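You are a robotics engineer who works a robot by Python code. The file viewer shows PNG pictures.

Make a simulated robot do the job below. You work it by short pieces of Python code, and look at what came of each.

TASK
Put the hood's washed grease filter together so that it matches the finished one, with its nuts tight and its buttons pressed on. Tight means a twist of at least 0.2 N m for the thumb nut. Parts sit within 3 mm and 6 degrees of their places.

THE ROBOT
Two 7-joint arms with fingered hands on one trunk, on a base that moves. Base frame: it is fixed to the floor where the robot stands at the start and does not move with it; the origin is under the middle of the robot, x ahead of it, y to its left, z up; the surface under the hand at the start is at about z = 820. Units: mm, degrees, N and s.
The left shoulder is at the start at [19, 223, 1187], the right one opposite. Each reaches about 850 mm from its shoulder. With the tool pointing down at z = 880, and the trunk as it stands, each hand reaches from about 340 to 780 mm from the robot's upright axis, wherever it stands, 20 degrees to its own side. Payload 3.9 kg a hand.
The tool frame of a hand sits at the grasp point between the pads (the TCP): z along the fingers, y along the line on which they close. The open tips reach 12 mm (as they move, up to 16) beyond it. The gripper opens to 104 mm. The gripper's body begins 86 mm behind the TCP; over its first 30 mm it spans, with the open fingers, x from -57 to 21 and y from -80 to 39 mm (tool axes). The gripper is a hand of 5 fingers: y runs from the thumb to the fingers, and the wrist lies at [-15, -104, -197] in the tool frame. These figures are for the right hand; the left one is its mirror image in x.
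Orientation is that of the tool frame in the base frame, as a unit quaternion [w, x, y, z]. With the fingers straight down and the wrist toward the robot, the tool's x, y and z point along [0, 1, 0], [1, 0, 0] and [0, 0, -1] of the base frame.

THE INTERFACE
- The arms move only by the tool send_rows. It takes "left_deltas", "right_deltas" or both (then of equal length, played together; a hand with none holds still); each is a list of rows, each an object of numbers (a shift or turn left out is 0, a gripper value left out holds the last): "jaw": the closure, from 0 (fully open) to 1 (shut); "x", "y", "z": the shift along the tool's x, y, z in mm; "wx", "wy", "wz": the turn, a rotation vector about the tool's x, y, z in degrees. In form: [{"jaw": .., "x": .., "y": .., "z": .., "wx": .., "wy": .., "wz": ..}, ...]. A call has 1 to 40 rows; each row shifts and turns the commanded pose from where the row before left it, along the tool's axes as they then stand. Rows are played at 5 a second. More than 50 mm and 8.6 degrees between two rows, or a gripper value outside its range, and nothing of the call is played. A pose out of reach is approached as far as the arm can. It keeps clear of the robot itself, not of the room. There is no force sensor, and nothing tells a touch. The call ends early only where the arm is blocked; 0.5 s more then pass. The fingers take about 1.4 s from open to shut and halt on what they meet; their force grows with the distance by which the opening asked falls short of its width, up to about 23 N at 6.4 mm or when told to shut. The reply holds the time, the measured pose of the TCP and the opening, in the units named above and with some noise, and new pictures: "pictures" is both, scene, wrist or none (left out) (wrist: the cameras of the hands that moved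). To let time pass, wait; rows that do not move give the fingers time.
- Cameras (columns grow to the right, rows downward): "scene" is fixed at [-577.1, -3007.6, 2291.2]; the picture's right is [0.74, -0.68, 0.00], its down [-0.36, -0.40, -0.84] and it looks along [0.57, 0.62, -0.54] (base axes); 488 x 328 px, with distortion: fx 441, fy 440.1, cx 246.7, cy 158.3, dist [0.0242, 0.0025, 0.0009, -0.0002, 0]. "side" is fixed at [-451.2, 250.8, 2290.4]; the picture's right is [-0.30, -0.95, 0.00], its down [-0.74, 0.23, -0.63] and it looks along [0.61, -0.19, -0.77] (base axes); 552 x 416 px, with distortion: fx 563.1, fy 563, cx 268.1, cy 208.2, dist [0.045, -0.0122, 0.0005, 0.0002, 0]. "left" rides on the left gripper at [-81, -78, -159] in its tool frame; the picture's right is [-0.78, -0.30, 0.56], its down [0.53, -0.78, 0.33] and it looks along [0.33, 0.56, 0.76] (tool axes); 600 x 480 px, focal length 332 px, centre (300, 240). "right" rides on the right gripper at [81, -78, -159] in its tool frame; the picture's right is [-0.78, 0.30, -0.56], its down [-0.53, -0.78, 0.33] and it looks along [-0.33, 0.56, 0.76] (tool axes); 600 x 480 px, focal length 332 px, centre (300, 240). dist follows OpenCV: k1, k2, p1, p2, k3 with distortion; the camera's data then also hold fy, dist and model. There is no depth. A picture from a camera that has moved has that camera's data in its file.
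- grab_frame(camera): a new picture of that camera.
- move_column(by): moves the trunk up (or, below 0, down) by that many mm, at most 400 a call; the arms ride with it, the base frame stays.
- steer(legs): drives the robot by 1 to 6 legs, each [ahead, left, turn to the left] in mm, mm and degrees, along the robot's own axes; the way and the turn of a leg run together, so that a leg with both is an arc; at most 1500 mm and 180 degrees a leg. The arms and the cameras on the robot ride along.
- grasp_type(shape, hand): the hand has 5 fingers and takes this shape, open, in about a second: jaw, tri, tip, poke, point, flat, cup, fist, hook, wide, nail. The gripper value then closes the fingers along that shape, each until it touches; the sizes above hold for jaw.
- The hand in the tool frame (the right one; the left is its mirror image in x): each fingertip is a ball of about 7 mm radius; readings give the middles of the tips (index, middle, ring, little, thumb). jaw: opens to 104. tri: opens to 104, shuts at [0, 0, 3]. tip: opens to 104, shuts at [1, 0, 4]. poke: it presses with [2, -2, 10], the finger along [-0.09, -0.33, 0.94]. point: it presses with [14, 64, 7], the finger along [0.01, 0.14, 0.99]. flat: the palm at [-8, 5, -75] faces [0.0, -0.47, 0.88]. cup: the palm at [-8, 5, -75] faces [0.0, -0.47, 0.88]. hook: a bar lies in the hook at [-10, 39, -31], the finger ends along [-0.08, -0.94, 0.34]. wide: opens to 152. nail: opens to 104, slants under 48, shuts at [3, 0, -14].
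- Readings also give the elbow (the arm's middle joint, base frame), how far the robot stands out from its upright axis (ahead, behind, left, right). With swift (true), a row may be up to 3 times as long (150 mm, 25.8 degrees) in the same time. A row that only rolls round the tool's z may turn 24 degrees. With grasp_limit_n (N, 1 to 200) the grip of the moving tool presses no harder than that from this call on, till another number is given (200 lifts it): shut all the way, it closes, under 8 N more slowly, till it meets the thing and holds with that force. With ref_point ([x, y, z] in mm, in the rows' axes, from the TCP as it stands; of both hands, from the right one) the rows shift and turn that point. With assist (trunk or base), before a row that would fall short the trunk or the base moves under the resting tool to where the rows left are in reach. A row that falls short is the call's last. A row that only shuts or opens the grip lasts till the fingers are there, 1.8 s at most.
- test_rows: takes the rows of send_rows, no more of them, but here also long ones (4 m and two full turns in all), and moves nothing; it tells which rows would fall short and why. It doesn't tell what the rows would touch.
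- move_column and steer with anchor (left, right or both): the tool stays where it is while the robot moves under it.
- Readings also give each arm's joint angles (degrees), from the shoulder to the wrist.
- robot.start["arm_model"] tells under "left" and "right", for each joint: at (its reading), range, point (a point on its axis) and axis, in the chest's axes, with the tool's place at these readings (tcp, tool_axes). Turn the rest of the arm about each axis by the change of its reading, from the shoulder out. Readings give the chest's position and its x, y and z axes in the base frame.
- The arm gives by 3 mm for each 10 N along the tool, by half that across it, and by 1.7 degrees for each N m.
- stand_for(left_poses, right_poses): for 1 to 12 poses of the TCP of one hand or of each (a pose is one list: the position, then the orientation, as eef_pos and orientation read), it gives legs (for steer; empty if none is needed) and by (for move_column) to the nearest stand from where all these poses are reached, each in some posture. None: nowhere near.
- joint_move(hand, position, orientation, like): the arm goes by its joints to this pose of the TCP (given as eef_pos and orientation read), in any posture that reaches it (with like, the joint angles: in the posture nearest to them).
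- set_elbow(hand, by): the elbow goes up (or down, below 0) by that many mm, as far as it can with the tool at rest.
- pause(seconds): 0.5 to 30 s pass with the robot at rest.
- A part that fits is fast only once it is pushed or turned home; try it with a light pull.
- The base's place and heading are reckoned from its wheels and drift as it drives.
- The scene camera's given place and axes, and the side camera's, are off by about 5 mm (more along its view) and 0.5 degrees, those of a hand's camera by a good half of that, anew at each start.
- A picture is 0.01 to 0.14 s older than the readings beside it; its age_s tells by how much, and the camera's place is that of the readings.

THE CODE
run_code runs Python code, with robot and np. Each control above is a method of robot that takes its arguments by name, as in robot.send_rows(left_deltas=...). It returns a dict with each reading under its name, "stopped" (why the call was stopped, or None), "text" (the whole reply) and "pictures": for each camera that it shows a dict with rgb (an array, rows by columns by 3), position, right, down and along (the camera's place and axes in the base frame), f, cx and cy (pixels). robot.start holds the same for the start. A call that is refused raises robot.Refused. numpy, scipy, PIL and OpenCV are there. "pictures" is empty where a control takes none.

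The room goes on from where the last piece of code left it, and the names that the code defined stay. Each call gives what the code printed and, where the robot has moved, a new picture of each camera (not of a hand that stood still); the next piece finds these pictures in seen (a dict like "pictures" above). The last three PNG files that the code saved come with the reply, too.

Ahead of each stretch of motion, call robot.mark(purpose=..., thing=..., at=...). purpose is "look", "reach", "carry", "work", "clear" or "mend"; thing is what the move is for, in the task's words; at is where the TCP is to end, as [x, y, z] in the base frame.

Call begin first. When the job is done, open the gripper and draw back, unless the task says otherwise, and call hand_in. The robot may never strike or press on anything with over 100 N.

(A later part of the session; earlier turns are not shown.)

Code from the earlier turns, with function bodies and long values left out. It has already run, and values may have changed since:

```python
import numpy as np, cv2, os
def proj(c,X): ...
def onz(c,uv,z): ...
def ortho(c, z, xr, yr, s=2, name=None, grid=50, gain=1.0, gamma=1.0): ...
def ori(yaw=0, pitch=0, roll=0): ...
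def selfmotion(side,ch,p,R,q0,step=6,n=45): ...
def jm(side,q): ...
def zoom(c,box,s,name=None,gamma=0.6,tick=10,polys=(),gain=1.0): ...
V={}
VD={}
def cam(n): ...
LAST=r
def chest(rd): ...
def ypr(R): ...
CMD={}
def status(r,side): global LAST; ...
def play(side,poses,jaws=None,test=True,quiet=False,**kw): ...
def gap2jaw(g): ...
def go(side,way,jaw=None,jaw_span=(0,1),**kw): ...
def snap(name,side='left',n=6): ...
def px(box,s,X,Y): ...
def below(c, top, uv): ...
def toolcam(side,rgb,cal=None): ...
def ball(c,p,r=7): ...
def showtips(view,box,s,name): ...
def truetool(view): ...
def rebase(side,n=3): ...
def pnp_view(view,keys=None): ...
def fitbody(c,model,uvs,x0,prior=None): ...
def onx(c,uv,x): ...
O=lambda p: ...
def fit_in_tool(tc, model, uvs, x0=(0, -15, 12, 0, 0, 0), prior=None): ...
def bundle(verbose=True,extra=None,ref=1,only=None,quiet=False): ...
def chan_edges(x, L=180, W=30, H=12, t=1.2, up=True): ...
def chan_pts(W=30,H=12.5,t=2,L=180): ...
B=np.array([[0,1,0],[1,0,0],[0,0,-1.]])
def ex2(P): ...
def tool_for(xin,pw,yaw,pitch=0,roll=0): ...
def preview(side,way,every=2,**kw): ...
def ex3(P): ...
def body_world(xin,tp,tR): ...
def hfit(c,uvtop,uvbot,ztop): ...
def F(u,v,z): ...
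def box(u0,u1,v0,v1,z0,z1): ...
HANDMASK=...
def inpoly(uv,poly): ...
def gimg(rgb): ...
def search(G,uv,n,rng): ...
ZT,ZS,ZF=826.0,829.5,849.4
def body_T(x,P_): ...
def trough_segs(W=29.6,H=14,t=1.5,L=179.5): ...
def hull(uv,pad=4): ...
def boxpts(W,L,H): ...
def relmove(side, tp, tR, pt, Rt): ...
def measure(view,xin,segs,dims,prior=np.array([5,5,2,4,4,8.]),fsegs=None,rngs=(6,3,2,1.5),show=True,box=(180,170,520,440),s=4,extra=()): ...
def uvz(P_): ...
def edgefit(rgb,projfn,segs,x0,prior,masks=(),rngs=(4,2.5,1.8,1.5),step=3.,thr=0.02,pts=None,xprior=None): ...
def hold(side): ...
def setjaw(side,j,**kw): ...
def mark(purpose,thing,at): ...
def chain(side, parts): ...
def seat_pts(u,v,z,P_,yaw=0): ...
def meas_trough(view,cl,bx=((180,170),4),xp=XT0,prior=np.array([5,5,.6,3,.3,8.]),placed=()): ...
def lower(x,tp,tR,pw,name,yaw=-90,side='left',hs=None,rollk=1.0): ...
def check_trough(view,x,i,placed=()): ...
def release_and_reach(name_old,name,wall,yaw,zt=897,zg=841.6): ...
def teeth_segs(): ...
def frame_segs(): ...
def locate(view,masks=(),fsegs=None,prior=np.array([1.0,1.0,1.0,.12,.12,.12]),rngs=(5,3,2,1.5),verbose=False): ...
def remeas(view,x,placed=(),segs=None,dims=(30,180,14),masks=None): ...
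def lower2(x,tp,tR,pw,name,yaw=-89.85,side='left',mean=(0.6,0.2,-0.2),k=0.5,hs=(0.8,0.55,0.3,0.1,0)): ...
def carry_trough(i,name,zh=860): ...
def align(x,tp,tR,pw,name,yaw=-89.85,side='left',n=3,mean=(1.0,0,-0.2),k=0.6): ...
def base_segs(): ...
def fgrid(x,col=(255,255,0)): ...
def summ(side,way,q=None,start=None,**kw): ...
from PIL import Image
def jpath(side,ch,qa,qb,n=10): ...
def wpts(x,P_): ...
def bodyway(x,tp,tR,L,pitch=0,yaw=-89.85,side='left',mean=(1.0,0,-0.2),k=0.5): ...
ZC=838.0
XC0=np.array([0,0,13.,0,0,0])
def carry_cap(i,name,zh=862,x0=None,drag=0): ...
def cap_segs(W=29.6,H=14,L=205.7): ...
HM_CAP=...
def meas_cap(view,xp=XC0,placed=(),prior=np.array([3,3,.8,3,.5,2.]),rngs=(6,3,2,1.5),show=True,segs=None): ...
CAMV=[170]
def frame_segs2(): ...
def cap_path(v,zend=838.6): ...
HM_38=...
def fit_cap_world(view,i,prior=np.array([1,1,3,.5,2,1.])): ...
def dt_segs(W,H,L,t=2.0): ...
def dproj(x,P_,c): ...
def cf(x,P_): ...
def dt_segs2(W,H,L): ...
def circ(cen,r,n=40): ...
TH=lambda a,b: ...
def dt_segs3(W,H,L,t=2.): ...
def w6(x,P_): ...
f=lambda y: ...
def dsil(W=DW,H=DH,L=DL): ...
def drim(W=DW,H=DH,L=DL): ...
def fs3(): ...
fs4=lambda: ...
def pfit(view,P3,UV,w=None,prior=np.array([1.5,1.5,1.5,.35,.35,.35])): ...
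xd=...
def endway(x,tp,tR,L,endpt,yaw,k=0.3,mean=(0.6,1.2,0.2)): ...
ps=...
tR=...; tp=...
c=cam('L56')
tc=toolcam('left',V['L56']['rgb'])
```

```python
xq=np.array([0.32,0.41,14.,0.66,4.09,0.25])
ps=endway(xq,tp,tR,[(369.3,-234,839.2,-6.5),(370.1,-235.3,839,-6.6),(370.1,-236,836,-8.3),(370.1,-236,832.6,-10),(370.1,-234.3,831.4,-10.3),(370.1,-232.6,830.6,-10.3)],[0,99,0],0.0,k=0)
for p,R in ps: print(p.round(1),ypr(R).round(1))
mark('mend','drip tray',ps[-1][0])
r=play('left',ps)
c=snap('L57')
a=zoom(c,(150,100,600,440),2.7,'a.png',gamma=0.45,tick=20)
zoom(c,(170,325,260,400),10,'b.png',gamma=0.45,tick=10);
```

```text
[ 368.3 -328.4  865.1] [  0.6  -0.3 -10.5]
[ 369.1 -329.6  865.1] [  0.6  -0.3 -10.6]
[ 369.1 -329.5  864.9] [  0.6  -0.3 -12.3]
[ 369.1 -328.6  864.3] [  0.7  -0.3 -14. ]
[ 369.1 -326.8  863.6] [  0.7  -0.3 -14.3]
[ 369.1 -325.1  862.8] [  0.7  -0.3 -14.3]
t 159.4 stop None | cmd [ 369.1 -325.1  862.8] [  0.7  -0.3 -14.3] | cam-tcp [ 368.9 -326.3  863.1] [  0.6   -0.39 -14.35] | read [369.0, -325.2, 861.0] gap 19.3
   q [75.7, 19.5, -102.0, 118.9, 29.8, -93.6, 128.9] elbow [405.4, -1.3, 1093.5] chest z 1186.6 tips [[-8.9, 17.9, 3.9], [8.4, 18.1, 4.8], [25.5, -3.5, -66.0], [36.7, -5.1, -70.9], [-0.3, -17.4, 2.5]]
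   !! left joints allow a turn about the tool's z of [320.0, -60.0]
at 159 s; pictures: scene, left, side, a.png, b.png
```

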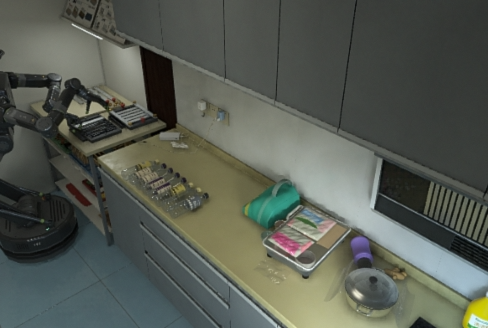

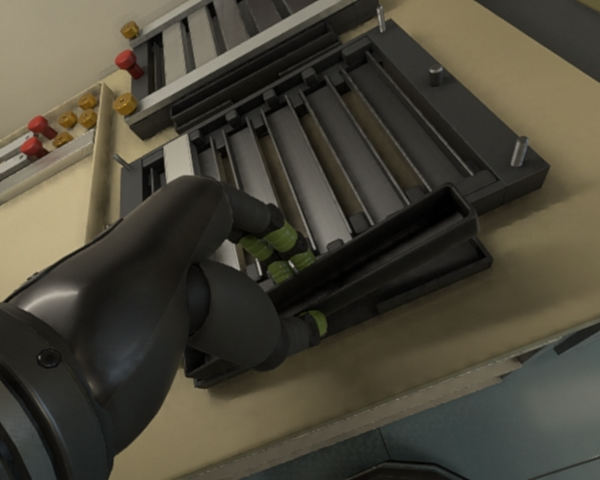

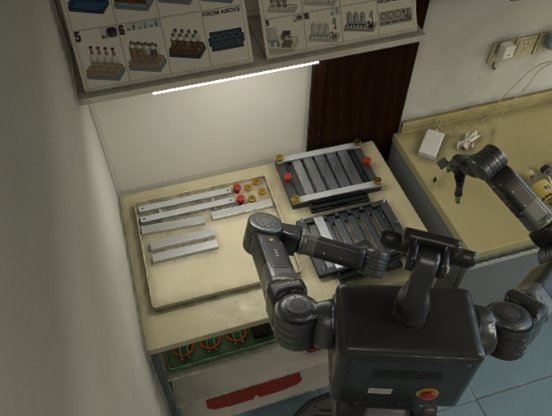

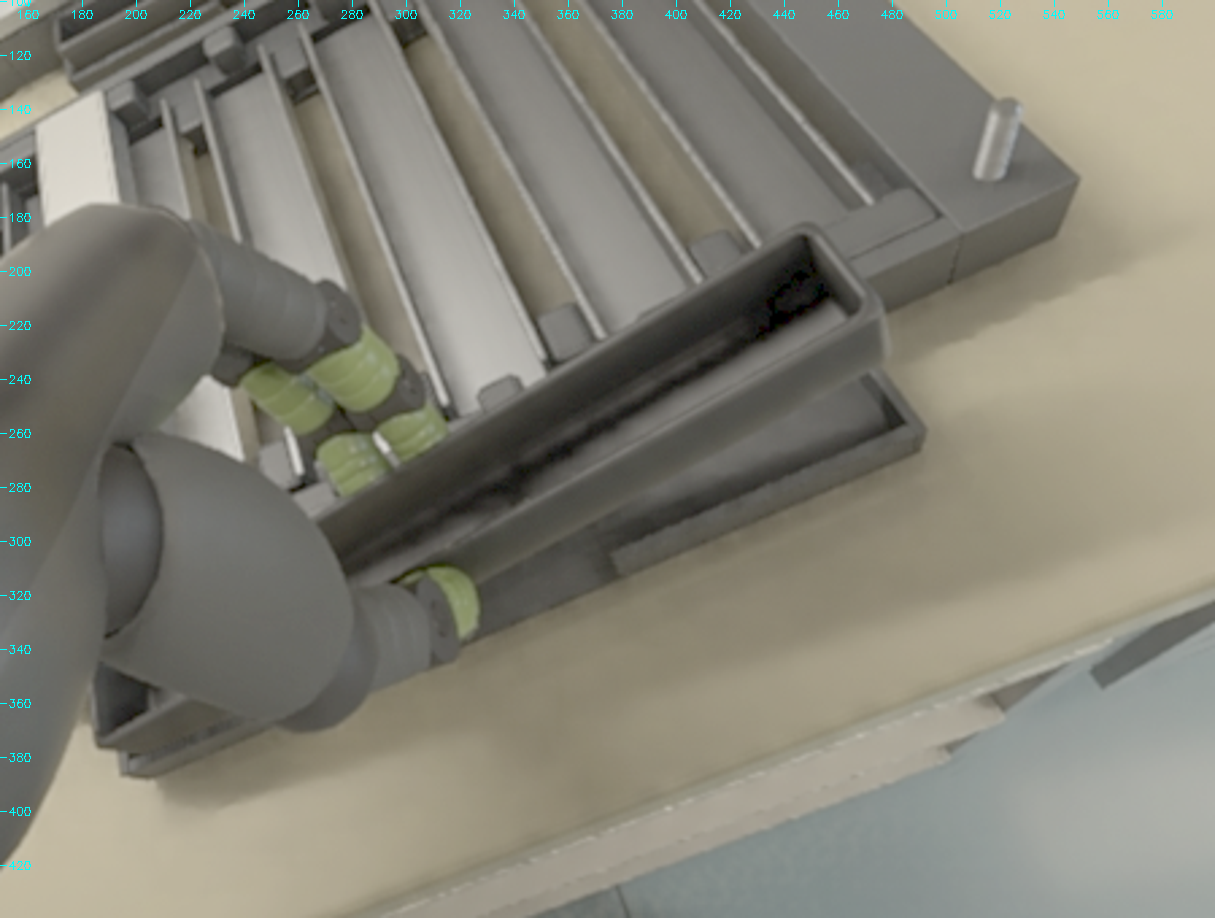

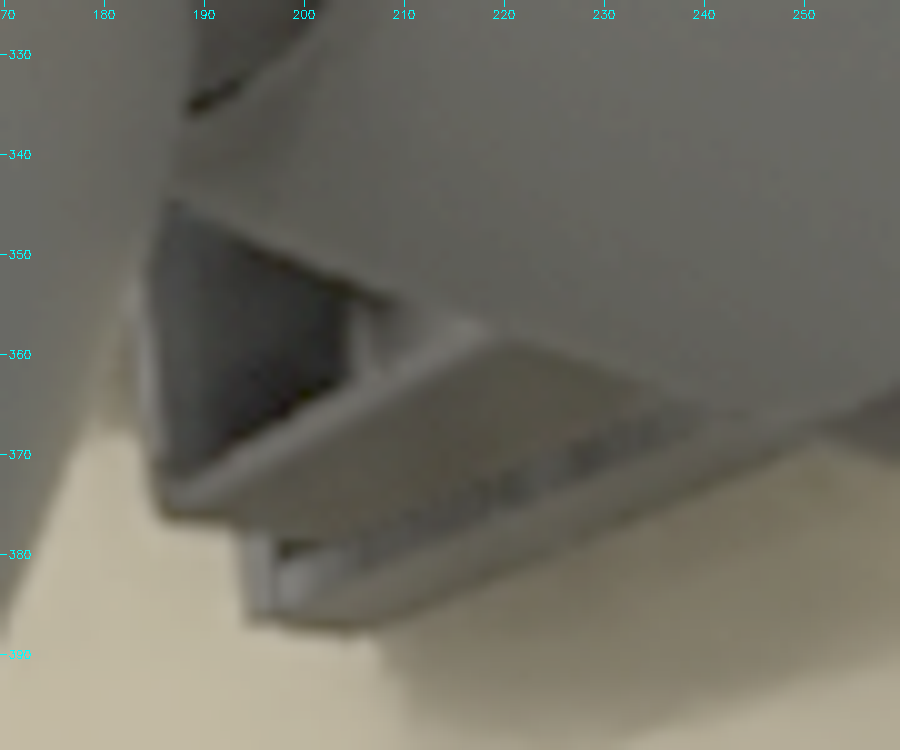

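```python
p,R=hold('left'); mark('clear','drip tray',p+[0,3,30])
ps,js=chain('left',[('jaw',gap2jaw(31)),('way',[(p+[0,3,30],ori(0.7,0,-10))],dict(v0=6,v1=12,acc=8))]); r=play('left',ps,js)
c=snap('L58')
a=zoom(c,(150,100,600,440),2.7,'a.png',gamma=0.45,tick=20)
```

```text
t 161.7 stop None | cmd [ 369.1 -322.1  892.8] [  0.7   0.  -10. ] | cam-tcp [ 367.5 -324.1  892.1] [  0.6   -0.12 -10.3 ] | read [367.6, -323.2, 891.0] gap 30.4
   q [79.6, 17.9, -99.0, 119.3, 37.5, -98.2, 126.0] elbow [409.3, -12.2, 1115.3] chest z 1186.9 tips [[-9.7, 22.9, 4.4], [8.0, 23.3, 3.4], [24.7, -6.9, -54.6], [36.0, -7.9, -62.7], [0.0, -24.2, 3.1]]
   !! left joints allow a turn about the tool's z of [290.0, -60.0]
at 162 s; pictures: scene, left, side, a.png
```

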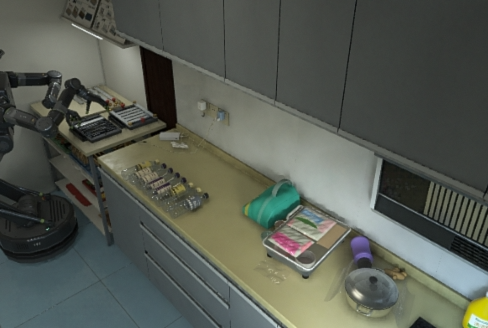

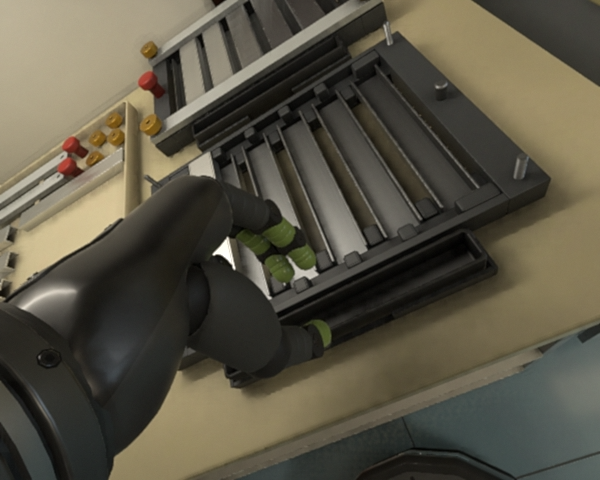

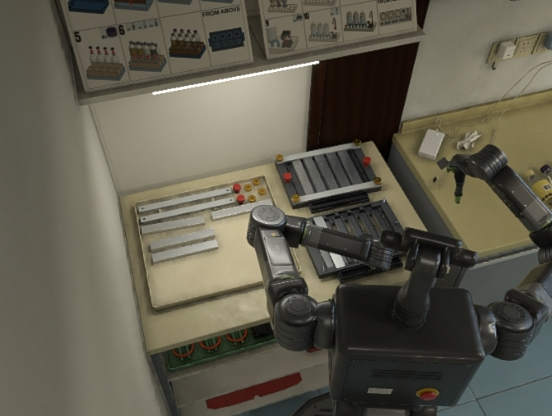

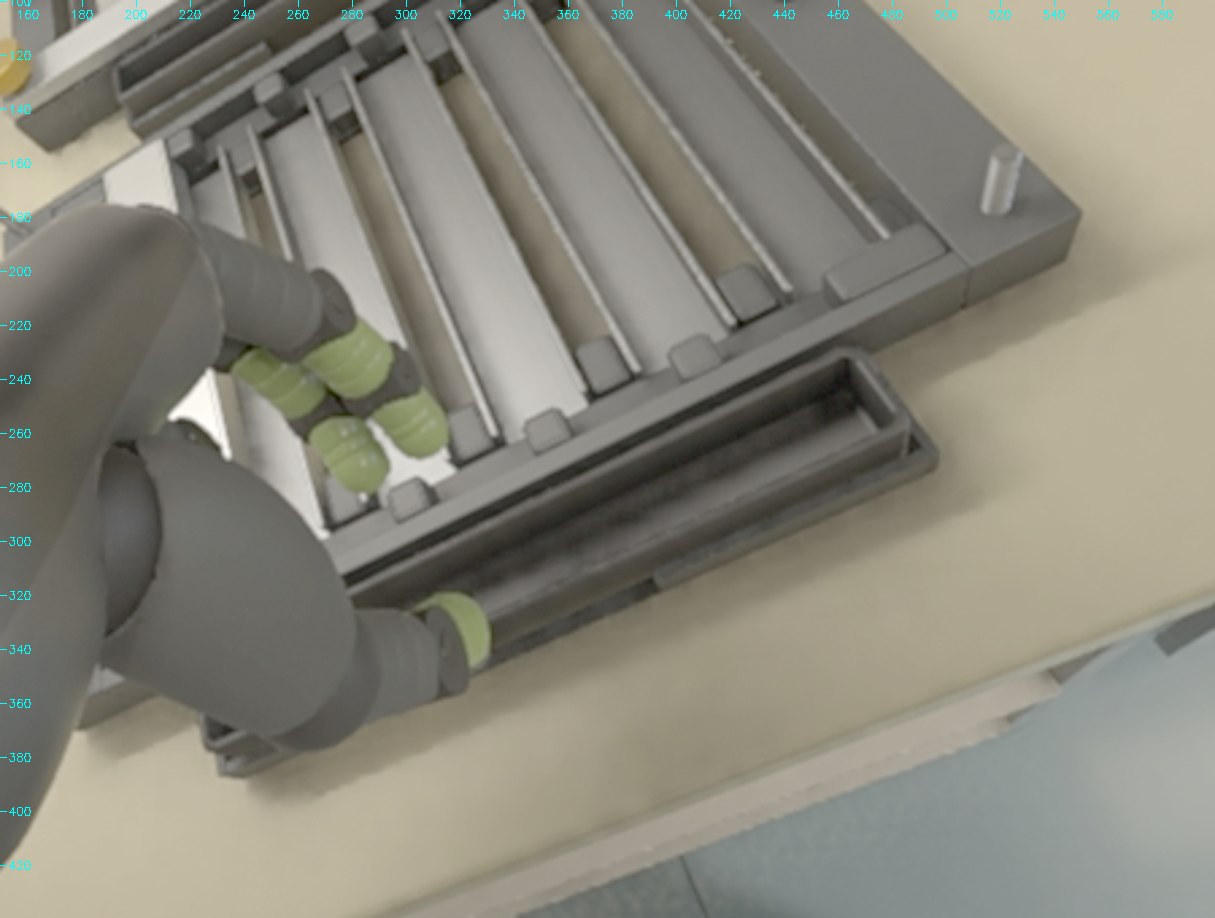

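```python
tp,tR=pfit('L58',[[399.4,-478.3,870.8],[496.6,-477.9,863.4],F(-109.1,-159.3,ZF),F(109.2,-159.3,ZF),[353,-229.8,838.3],[353.1,-436.3,838.3]],
   [(522.5,156),(440.5,87),(550.5,178.5),(398.5,31.5),(230,387),(497.5,268.5)])
c=cam('L58')
zoom(c,(200,210,520,400),3.7,'a.png',gamma=0.45,tick=20,polys=[(w6(np.array([369.5,-333.2,829.8,0,0,0]),drim()),(0,255,255))])
ims=[ortho(cam(n),842.3,(570,760),(60,330),3.5,None,grid=20,gamma=0.9) for n in ('L47','L0')]
Image.fromarray(np.vstack(ims)).save('b.png')
p,R=hold('left'); ch=chest(LAST)
mid=np.array([560,-90,905.]); q1,e1=summ('left',[(p+[10,10,15],ori(0,0,-6)),(mid,ori(0))])
for q,pts in selfmotion('left',ch,mid,ori(0),q1)[::2]:
    if jm('left',q)>3 and pts[3][2]<1170 and pts[3][1]>-50:
        print(q.round(),pts[3].round(),end=' -> '); summ('left',[(np.array([603,198,895.]),ori(-1)),(np.array([603,198,843.]),ori(-1))],q=q,start=e1)
```

```text
cam [ 0.41 -0.16  0.6  -0.46  0.04  0.29] [[-0.2, 0.8], [-0.1, -1.9], [0.2, 0.7], [-0.2, 0.8], [0.3, 0.0], [-0.0, -0.5]] 
 tool [ 369.2 -325.1  891.9] [  0.67  -0.59 -10.57] cmd-true [-0.1  3.   0.9]
rows 10 max y 204.0 end [ 358.  204. 1171.] clear wall,table,chest [106. 182. 102.] jm 16.0 err 0.0 [  88.   58. -102.  112.   45.  -71.   86.]
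[ 85.  58. -97. 112.  44. -72.  84.] [ 356.  205. 1161.] -> rows 11 max y 314.0 end [ 242.  307. 1172.] clear wall,table,chest [ -4. 125. 183.] jm 32.0 err 0.0 [  80.   85. -104.   89.   63.  -32.   41.]
[ 78.  58. -89. 112.  43. -75.  81.] [ 352.  207. 1142.] -> rows 11 max y 314.0 end [ 240.  308. 1168.] clear wall,table,chest [ -4. 125. 183.] jm 32.0 err 0.0 [ 71.  85. -94.  89.  63. -33.  41.]
[ 71.  58. -80. 112.  41. -77.  78.] [ 348.  208. 1122.] -> rows 11 max y 314.0 end [ 239.  309. 1164.] clear wall,table,chest [ -4. 125. 183.] jm 32.0 err 0.0 [ 62.  85. -85.  89.  63. -34.  40.]
[ 64.  57. -71. 112.  39. -80.  75.] [ 343.  206. 1102.] -> rows 11 max y 314.0 end [ 237.  309. 1160.] clear wall,table,chest [ -4. 125. 181.] jm 32.0 err 0.0 [ 53.  85. -75.  89.  63. -35.  39.]
[ 58.  55. -63. 112.  37. -83.  71.] [ 337.  203. 1081.] -> rows 11 max y 314.0 end [ 235.  310. 1156.] clear wall,table,chest [ -4. 125. 178.] jm 32.0 err 0.0 [ 44.  84. -64.  89.  62. -35.  38.]
[ 51.  53. -54. 112.  35. -86.  67.] [ 331.  198. 1059.] -> rows 11 max y 315.0 end [ 233.  310. 1150.] clear wall,table,chest [ -5. 125. 174.] jm 31.0 err 0.0 [ 34.  84. -53.  89.  62. -37.  37.]
[ 45.  50. -46. 112.  32. -88.  63.] [ 324.  190. 1035.] -> rows 11 max y 315.0 end [ 230.  310. 1141.] clear wall,table,chest [ -5. 125. 168.] jm 28.0 err 0.0 [ 23.  83. -41.  89.  61. -38.  36.]
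[ 40.  46. -38. 112.  28. -91.  58.] [ 315.  178. 1011.] -> rows 11 max y 315.0 end [ 223.  310. 1124.] clear wall,table,chest [ -5. 100. 160.] jm 25.0 err 0.0 [ 11.  80. -25.  89.  60. -41.  33.]
[ 36.  41. -31. 112.  25. -94.  53.] [306. 162. 987.] -> rows 11 max y 309.0 end [ 211.  302. 1077.] clear wall,table,chest [  1.  75. 149.] jm 23.0 err 0.0 [  1.  71.  -5.  89.  56. -50.  26.]
[ 32.  36. -24. 112.  20. -96.  47.] [295. 142. 964.] -> rows 11 max y 285.0 end [ 203.  278. 1022.] clear wall,table,chest [ 25.  52. 136.] jm 20.0 err 0.0 [  2.  59.   7.  89.  49. -60.  16.]
[ 30.  31. -18. 112.  15. -98.  41.] [285. 119. 943.] -> rows 11 max y 256.0 end [203. 249. 984.] clear wall,table,chest [ 54.  33. 120.] jm 18.0 err 0.0 [  5.  51.  14.  89.  44. -67.   9.]
[  28.   25.  -12.  112.   10. -100.   34.] [274.  91. 926.] -> rows 11 max y 226.0 end [207. 220. 957.] clear wall,table,chest [ 84.  19. 102.] jm 16.0 err 0.0 [  8.  44.  20.  89.  38. -72.   3.]
[  27.   18.   -7.  112.    5. -101.   27.] [263.  62. 912.] -> rows 11 max y 197.0 end [214. 191. 938.] clear wall,table,chest [95. 11. 83.] jm 15.0 err 0.0 [ 11.  37.  25.  89.  33. -76.  -3.]
[  26.   12.   -2.  112.   -0. -101.   20.] [253.  30. 903.] -> rows 11 max y 168.0 end [223. 163. 925.] clear wall,table,chest [95. 10. 63.] jm 15.0 err 0.0 [ 15.  32.  30.  89.  28. -79.  -9.]
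[  26.    6.    3.  112.   -6. -101.   13.] [243.  -3. 898.] -> rows 11 max y 139.0 end [234. 135. 917.] clear wall,table,chest [95. 13. 42.] jm 15.0 err 0.0 [ 18.  27.  35.  89.  23. -82. -15.]
[ 27.  -1.   8. 112. -11. -99.   6.] [235. -37. 898.] -> rows 11 max y 112.0 end [246. 108. 913.] clear wall,table,chest [95. 11. 22.] jm 16.0 err 0.0 [ 22.  23.  39.  89.  18. -84. -21.]
at 162 s; pictures: a.png, b.png
```

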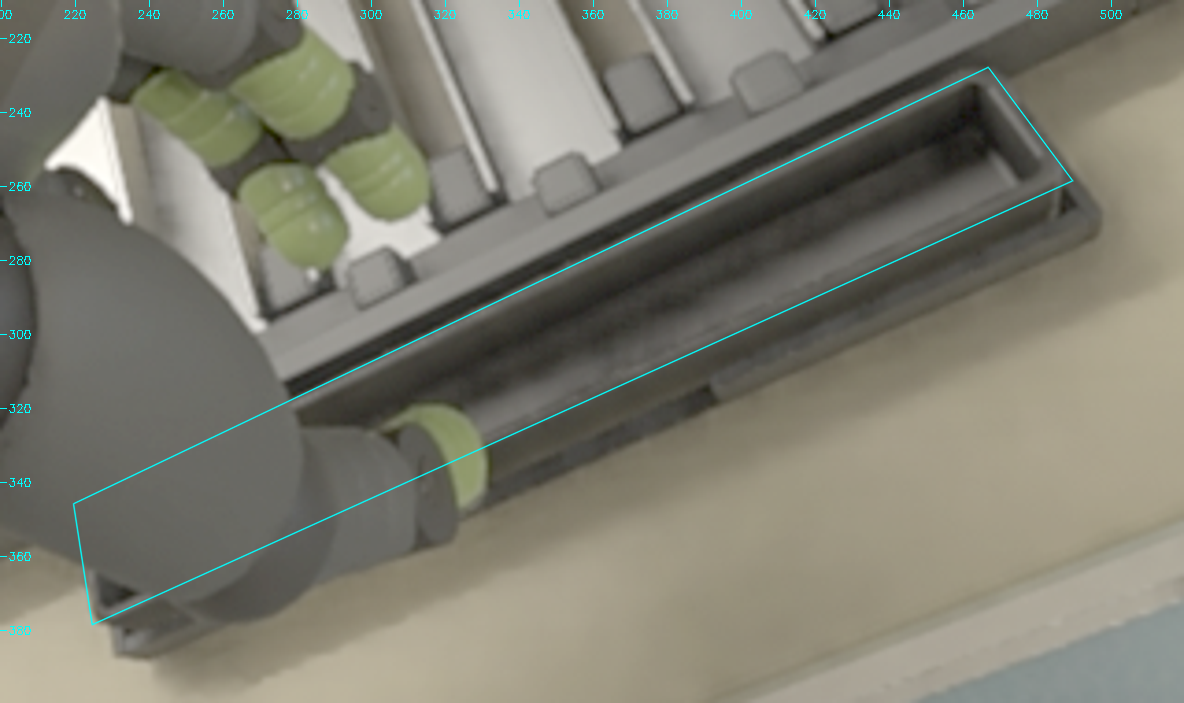

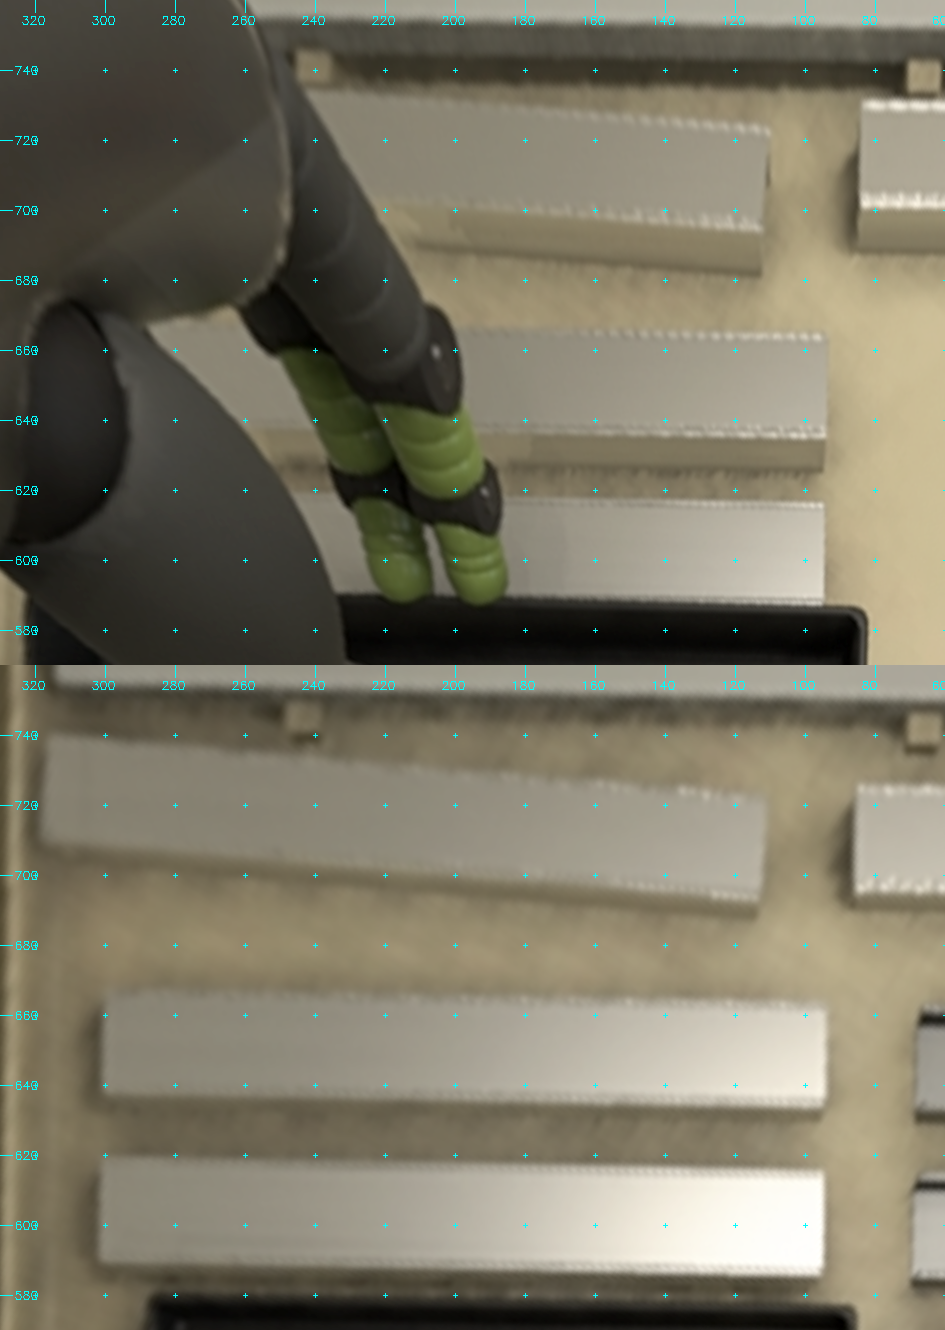

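```python
g=np.array([654.8,199.3,843.6]); Rg=ori(-1.0,0); mark('reach','second cap',g)
r=go('left',[(p+[10,10,15],ori(0,0,-6)),(mid,ori(0))],jaw=gap2jaw(38),jaw_span=(0.2,0.8),v0=14,v1=12,acc=12,blend=18,quiet=True); ez=r['left_elbow'][2]; print(r['left_elbow'])
r=robot.set_elbow(hand='left',by=float(948-ez)); status(r,'left')
way=[(np.r_[g[:2],888],Rg),(g+[0,0,17],Rg)]
q_,e_=summ('left',way)
```

```text
[356.8, 203.7, 1173.1]
t 167.1 stop None | cmd [560. -90. 905.] [0. 0. 0.] | cam-tcp [559.2 -90.8 906. ] [-0.14  0.18  0.17] | read [558.3, -91.0, 903.2] gap 36.0
   q [30.2, 32.3, -19.9, 112.0, 17.0, -97.8, 42.8] elbow [289.3, 127.8, 945.8] chest z 1188.4 tips [[-8.6, 25.6, 4.2], [7.8, 26.1, 3.5], [24.7, -6.9, -54.6], [36.3, -9.2, -60.8], [0.0, -27.1, 2.6]]
rows 11 max y 241.0 end [ 253.  237. 1008.] clear wall,table,chest [ 69.  39. 124.] jm 19.0 err 0.0 [ 20.  53.   3.  77.  45. -65.   6.]
at 167 s; pictures: scene, left, side
```

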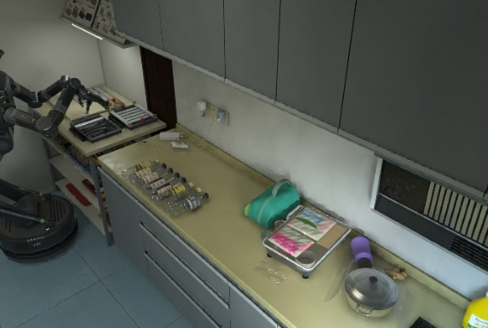

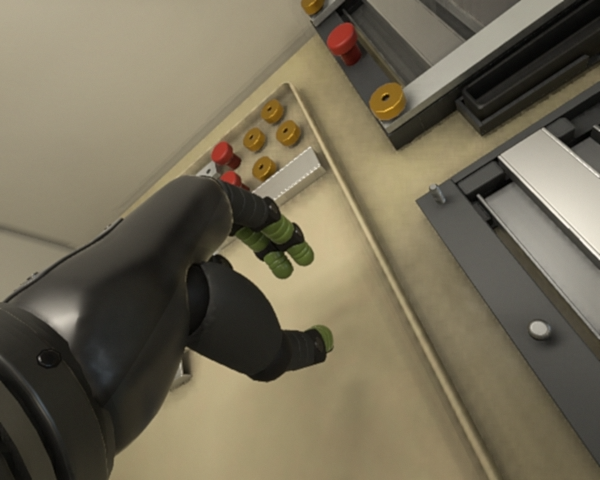

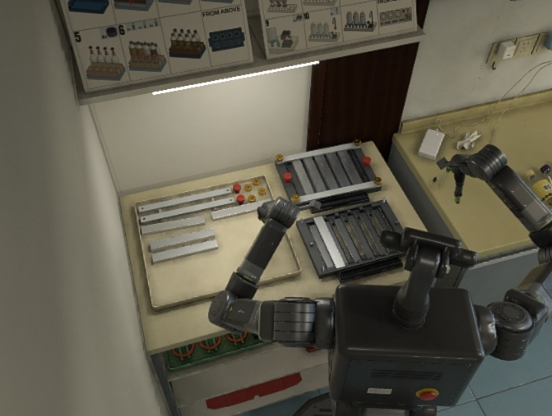

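```python
c59=snap('L59')
r=go('left',way,v0=14,v1=6,acc=12,blend=18)
c=snap('L60')
CSEG=cap_segs(30.0,13.6,205.6)
def cap_in_world(view,x0,mask):
    c=cam(view); sg=[CSEG[0],CSEG[2],CSEG[3],CSEG[6]]
    x,info=edgefit(c['rgb'],lambda x,P_:proj(c,wpts(x,P_)),sg,np.array(x0,float),np.array([4,4,1,1.5]),[mask],step=2,rngs=(4,2.5,1.5)); tp,tR=truetool(view)
    print('cap',x.round(2),info,'in tool',((x[:3]-tp)@tR).round(1),'yaw diff',round(x[3]-ypr(tR)[0],2))
    zoom(c,(170,150,530,420),3,'a.png',gamma=0.9,tick=20,polys=[(wpts(x,s_),(255,0,0)) for s_ in sg]); return x,tp,tR
xw,tp,tR=cap_in_world('L60',[651.4,197.5,828.7,-1.0],HM_38)
zoom(c59,(200,0,440,200),5,'b.png',gamma=0.7,tick=20);
```

```text
t 169.7 stop None | cmd [654.8 199.3 860.6] [-1.  0.  0.] | cam-tcp [653.4 197.2 861. ] [-0.91  0.1  -0.06] | read [653.9, 198.4, 859.6] gap 36.0
   q [19.2, 52.7, 4.0, 77.8, 44.9, -66.0, 6.8] elbow [250.9, 236.2, 1004.0] chest z 1187.6 tips [[-8.6, 25.6, 4.2], [7.8, 26.1, 3.5], [24.7, -6.9, -54.6], [36.3, -9.2, -60.8], [0.0, -27.1, 2.6]]
   !! left joints allow a turn about the tool's z of [70.0, -120.0]
cap [650.93 196.15 829.91  -1.08] [(68, 0.5), (13, -0.06), (9, 0.07), (60, -0.32)] in tool [-1.  -2.4 31.1] yaw diff -0.17
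at 170 s; pictures: scene, left, side, a.png, b.png
```

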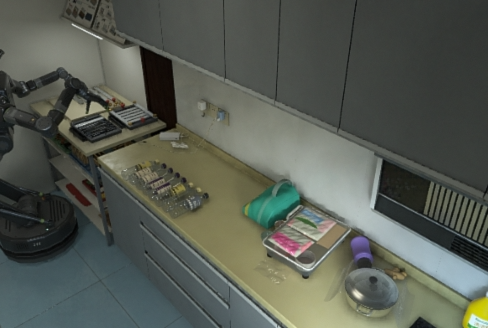

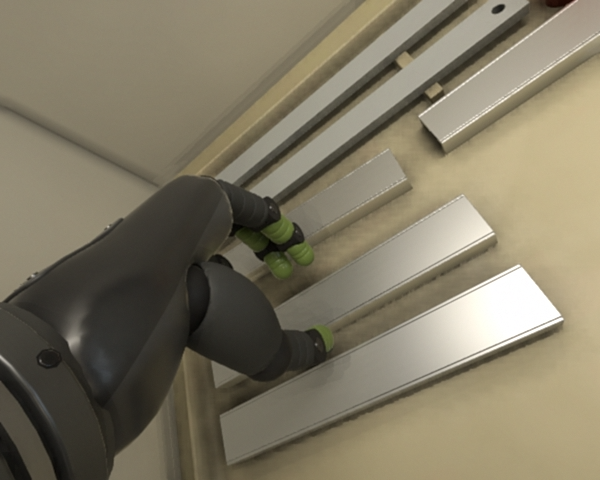

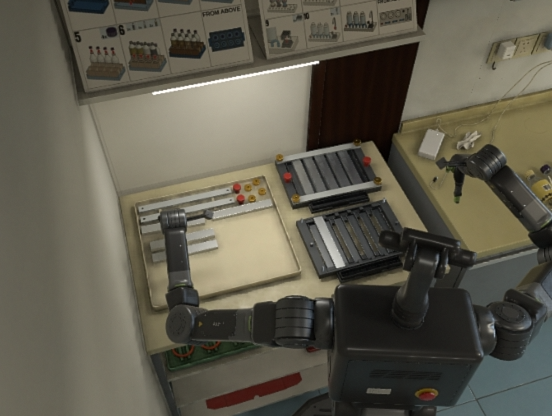

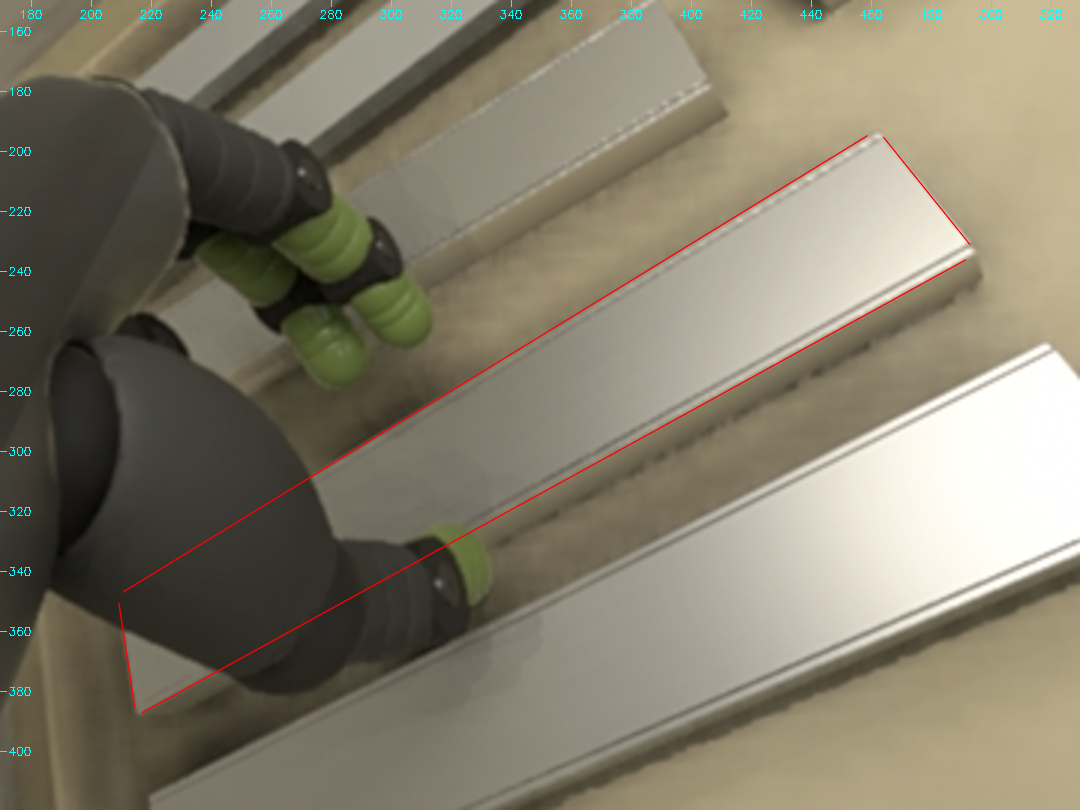

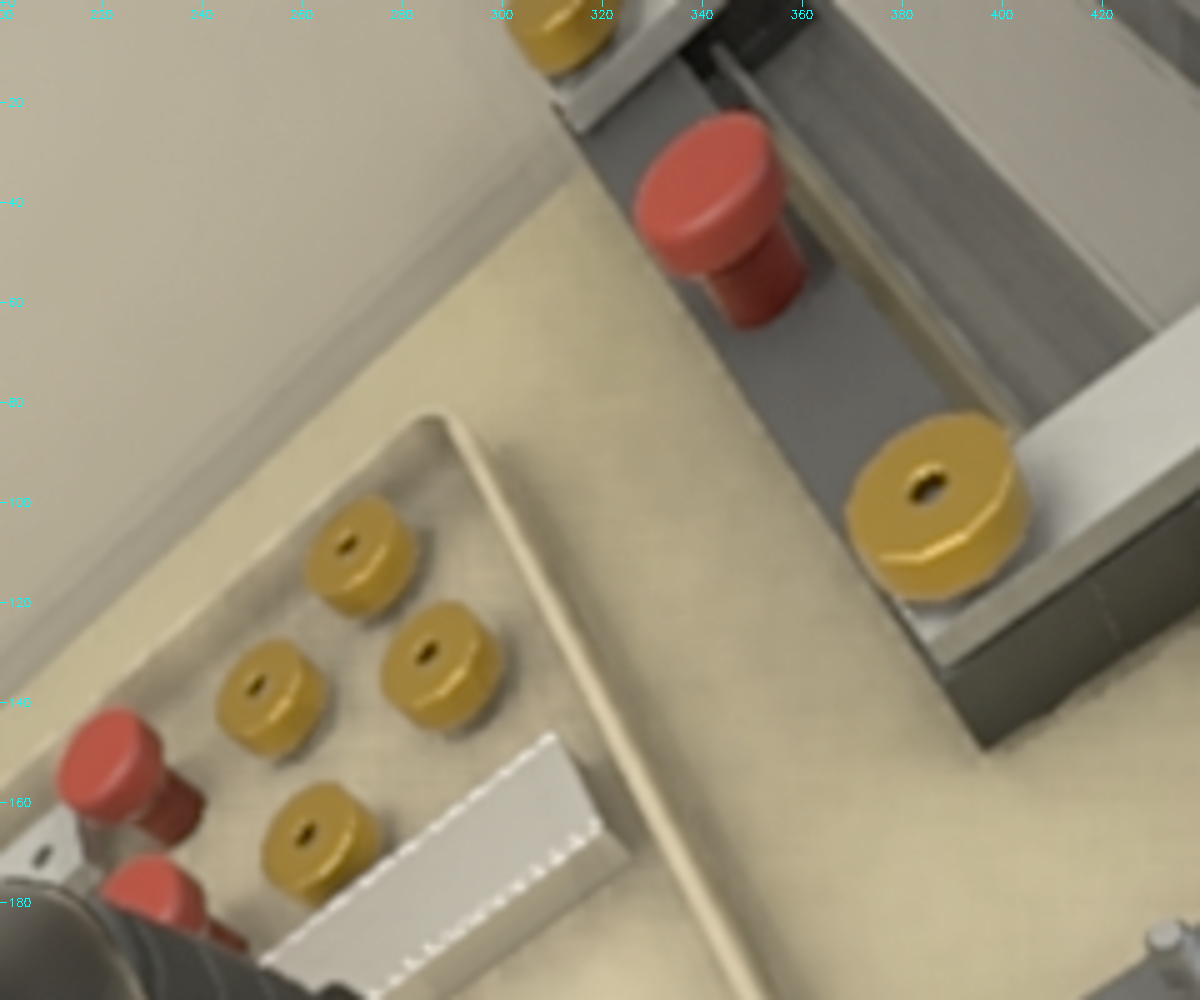

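```python
def pick_cap(name,xw,tp,tR,yoff=-2.8,depth=12.8):
    R=ori(ypr(CMD['left'][1])[0]+(xw[3]-ypr(tR)[0])+1.0*0,0)
    want=xw[:3]-R@np.array([0,yoff,depth]); g=CMD['left'][0]+(want-tp); mark('reach',name,g)
    r=go('left',[(g,R)],v0=7,v1=3,acc=3,quiet=True); print('cmd',g.round(1),'read',r['left_eef_pos'],r['left_fingertips'])
    r=setjaw('left',1.0,grasp_limit_n=15); return r
r=pick_cap('second cap',xw,tp,tR)
c=snap('L61'); tc=toolcam('left',V['L61']['rgb'])
x61,info=edgefit(tc['rgb'],lambda x,P_:proj(tc,body_T(x,P_)),CSEG,XC0,np.array([3,3,2,1,.3,3.]),[HM_CAP],step=2,rngs=(6,3,2,1.5)); print(x61.round(2),info)
zoom(c,(170,150,530,420),3,'b.png',gamma=0.9,tick=20)
assert abs(x61[2]-12.8)<2.5 and abs(r['left_finger_gap']-24.5)<2.5
r=carry_cap(1,'second cap',zh=866,x0=x61*np.array([1,1,1,0,0,1]))
c=snap('L62'); CAMV[0]=uvz(c['position'])[1]; HANDMASK['left']=HM_CAP
xc,tp,tR=meas_cap('L62',xp=x61,prior=np.array([2,2,.3,1.,.15,2.]),rngs=(3,2,1.5),placed=(0,))
```

```text
cmd [655.1 198.2 842.3] read [654.6, 196.1, 841.6] [[-8.6, 25.6, 4.2], [7.8, 26.1, 3.5], [24.7, -6.9, -54.6], [36.3, -9.2, -60.8], [0.0, -27.1, 2.6]]
t 172.7 stop None | cmd [655.1 198.2 842.3] [-1.2  0.   0. ] | cam-tcp [655.6 196.1 844.1] [-1.42  0.14 -0.11] | read [654.5, 196.5, 842.0] gap 25.1
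   q [18.8, 51.5, 3.5, 75.9, 44.6, -63.6, 5.4] elbow [253.2, 231.0, 999.3] chest z 1187.6 tips [[-8.1, 18.8, 4.1], [9.3, 19.1, 4.2], [24.3, -7.1, -60.6], [35.9, -8.2, -65.6], [0.1, -20.3, 3.5]]
   !! left joints allow a turn about the tool's z of [70.0, -120.0]
[ 0.92 -2.74 10.82  4.34 -0.71  0.58] [(40, -0.1), (63, 0.68), (13, -0.24), (12, -0.02), (5, 0.38), (1, -1.31), (48, -0.25)]
rows 17 max y 243.0 end [336.  38. 972.] clear wall,table,chest [67. 57. 88.] jm 31.0 err 0.0 [ 45.  20. -36.  87.  61. -81. -32.]
t 177.5 stop None | cmd [ 498.1 -291.7  876.6] [-89.4   0.    0. ] | cam-tcp [ 498.5 -293.   878. ] [-89.38   0.38   0.13] | read [497.3, -293.7, 876.6] gap 24.1
   q [45.7, 20.8, -36.5, 88.1, 61.5, -81.1, -31.3] elbow [338.7, 39.3, 971.1] chest z 1187.1 tips [[-9.1, 18.1, 4.1], [7.1, 20.3, 4.4], [24.8, -4.5, -65.8], [37.2, -4.9, -70.5], [0.1, -20.3, 3.5]]
   !! left joints allow a turn about the tool's z of [130.0, -120.0]
in hand [ 0.67 -2.12 10.38  2.42  0.02  1.25] [(41, -0.03), (62, 0.07), (13, -0.3), (10, 0.15), (5, 1.0), (5, -0.29), (60, 0.08)]
cam [ 0.44 -4.45 -1.98  0.45  0.02 -0.94] [(0, None), (43, 0.26), (2, -0.81), (18, -0.05), (66, -0.01), (80, 0.07), (11, 0.49), (2, -1.1), (0, None), (0, None), (0, None), (3, -0.42), (3, -0.55), (3, 0.15), (3, 0.03)] 
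 tool [ 496.4 -294.1  880.8] [-89.83   1.04   0.8 ] cmd-true [ 1.7  2.4 -4.2]
body [ -0.    40.96 870.46] [-91.04   3.48   0.78]
at 177 s; pictures: scene, left, side, b.png, a.png
```

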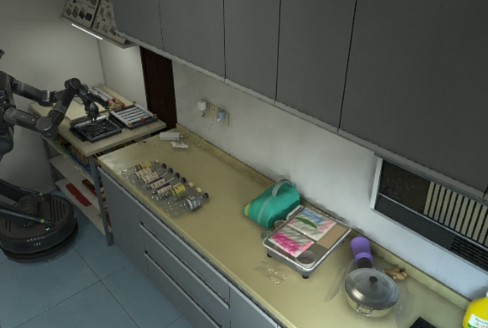

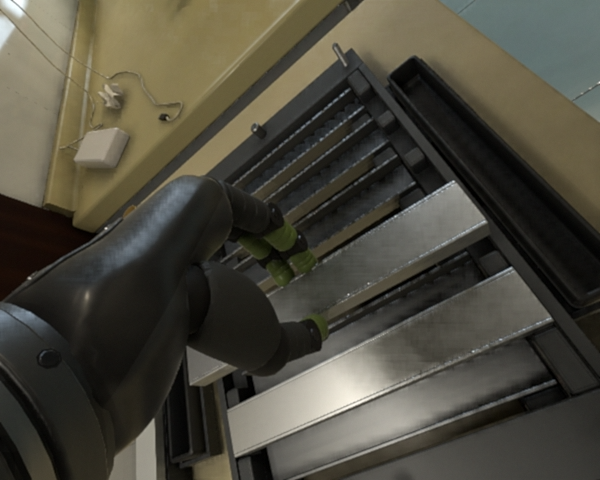

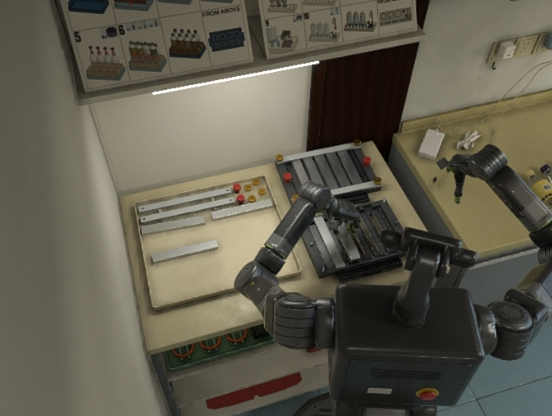

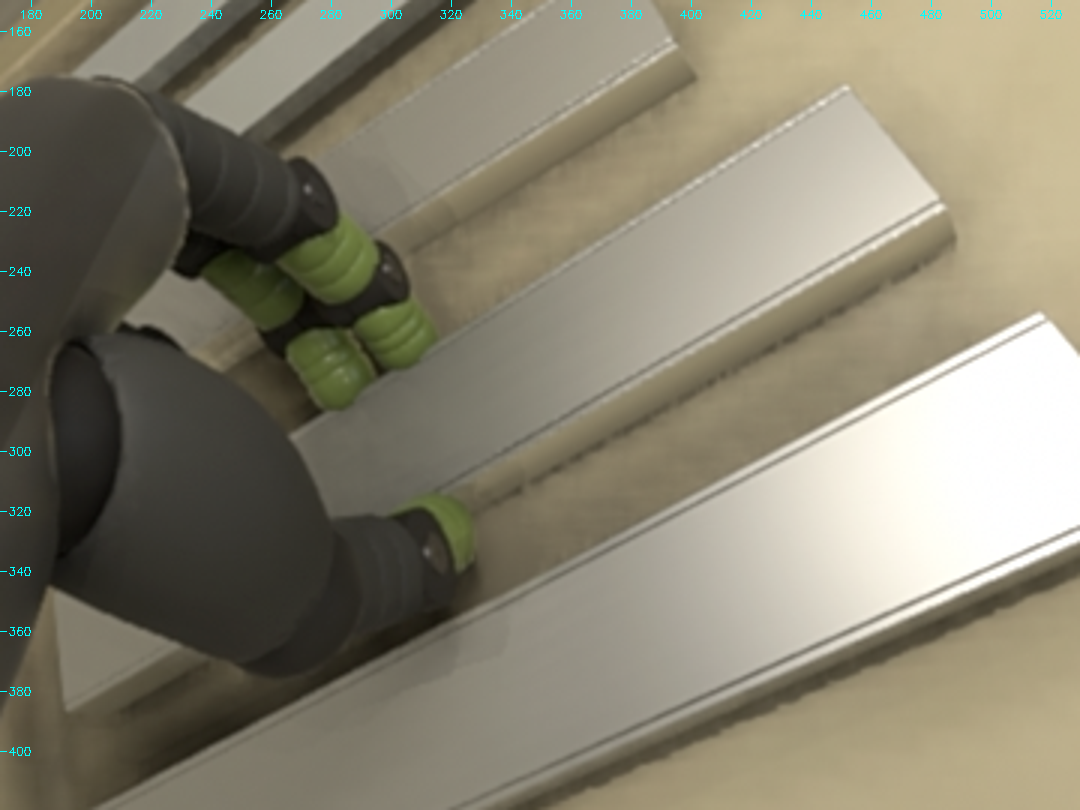

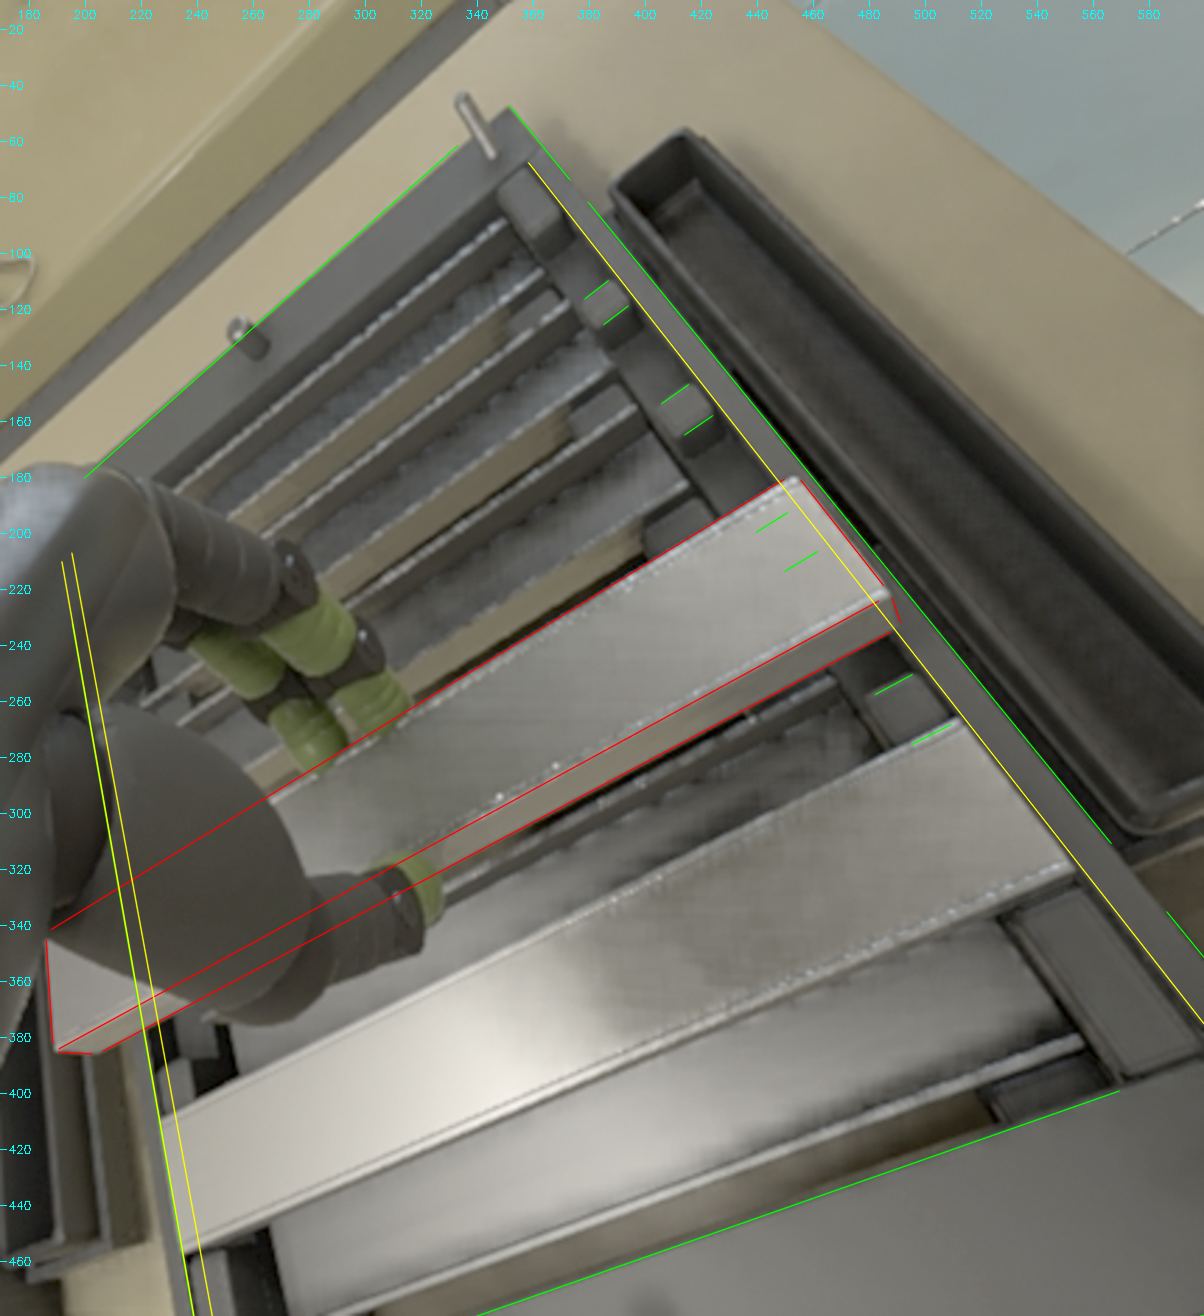

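```python
VD.pop('L62'); c=cam('L62')
def capseg_world(v,du=0,yaw=0,idx=(0,2,3,6)): return [tuple(seat_pts(du,v,ZC+0.35,CSEG[i],yaw)) for i in idx]
pol=[(np.array(s_),(0,255,0)) for s_ in frame_segs2()]+[(np.array(s_),(0,160,255)) for s_ in capseg_world(87.3,0,0.15)]+[(np.array([p_]),(255,0,0)) for p_ in ([399.4,-478.3,870.8],[496.6,-477.9,863.4])]
pol+=[(np.array([F(u,-130,ZF),F(u,130,ZF)]),(255,255,0)) for u in (-103.3,103.5)]
zoom(c,(440,210,600,410),6,'a.png',gamma=0.5,tick=20,polys=pol)
zoom(c,(230,20,440,190),5.5,'b.png',gamma=0.5,tick=20,polys=pol)
zoom(c,(180,340,300,480),7,'c.png',gamma=0.5,tick=20,polys=pol);
```

```text
at 177 s; pictures: a.png, b.png, c.png
```

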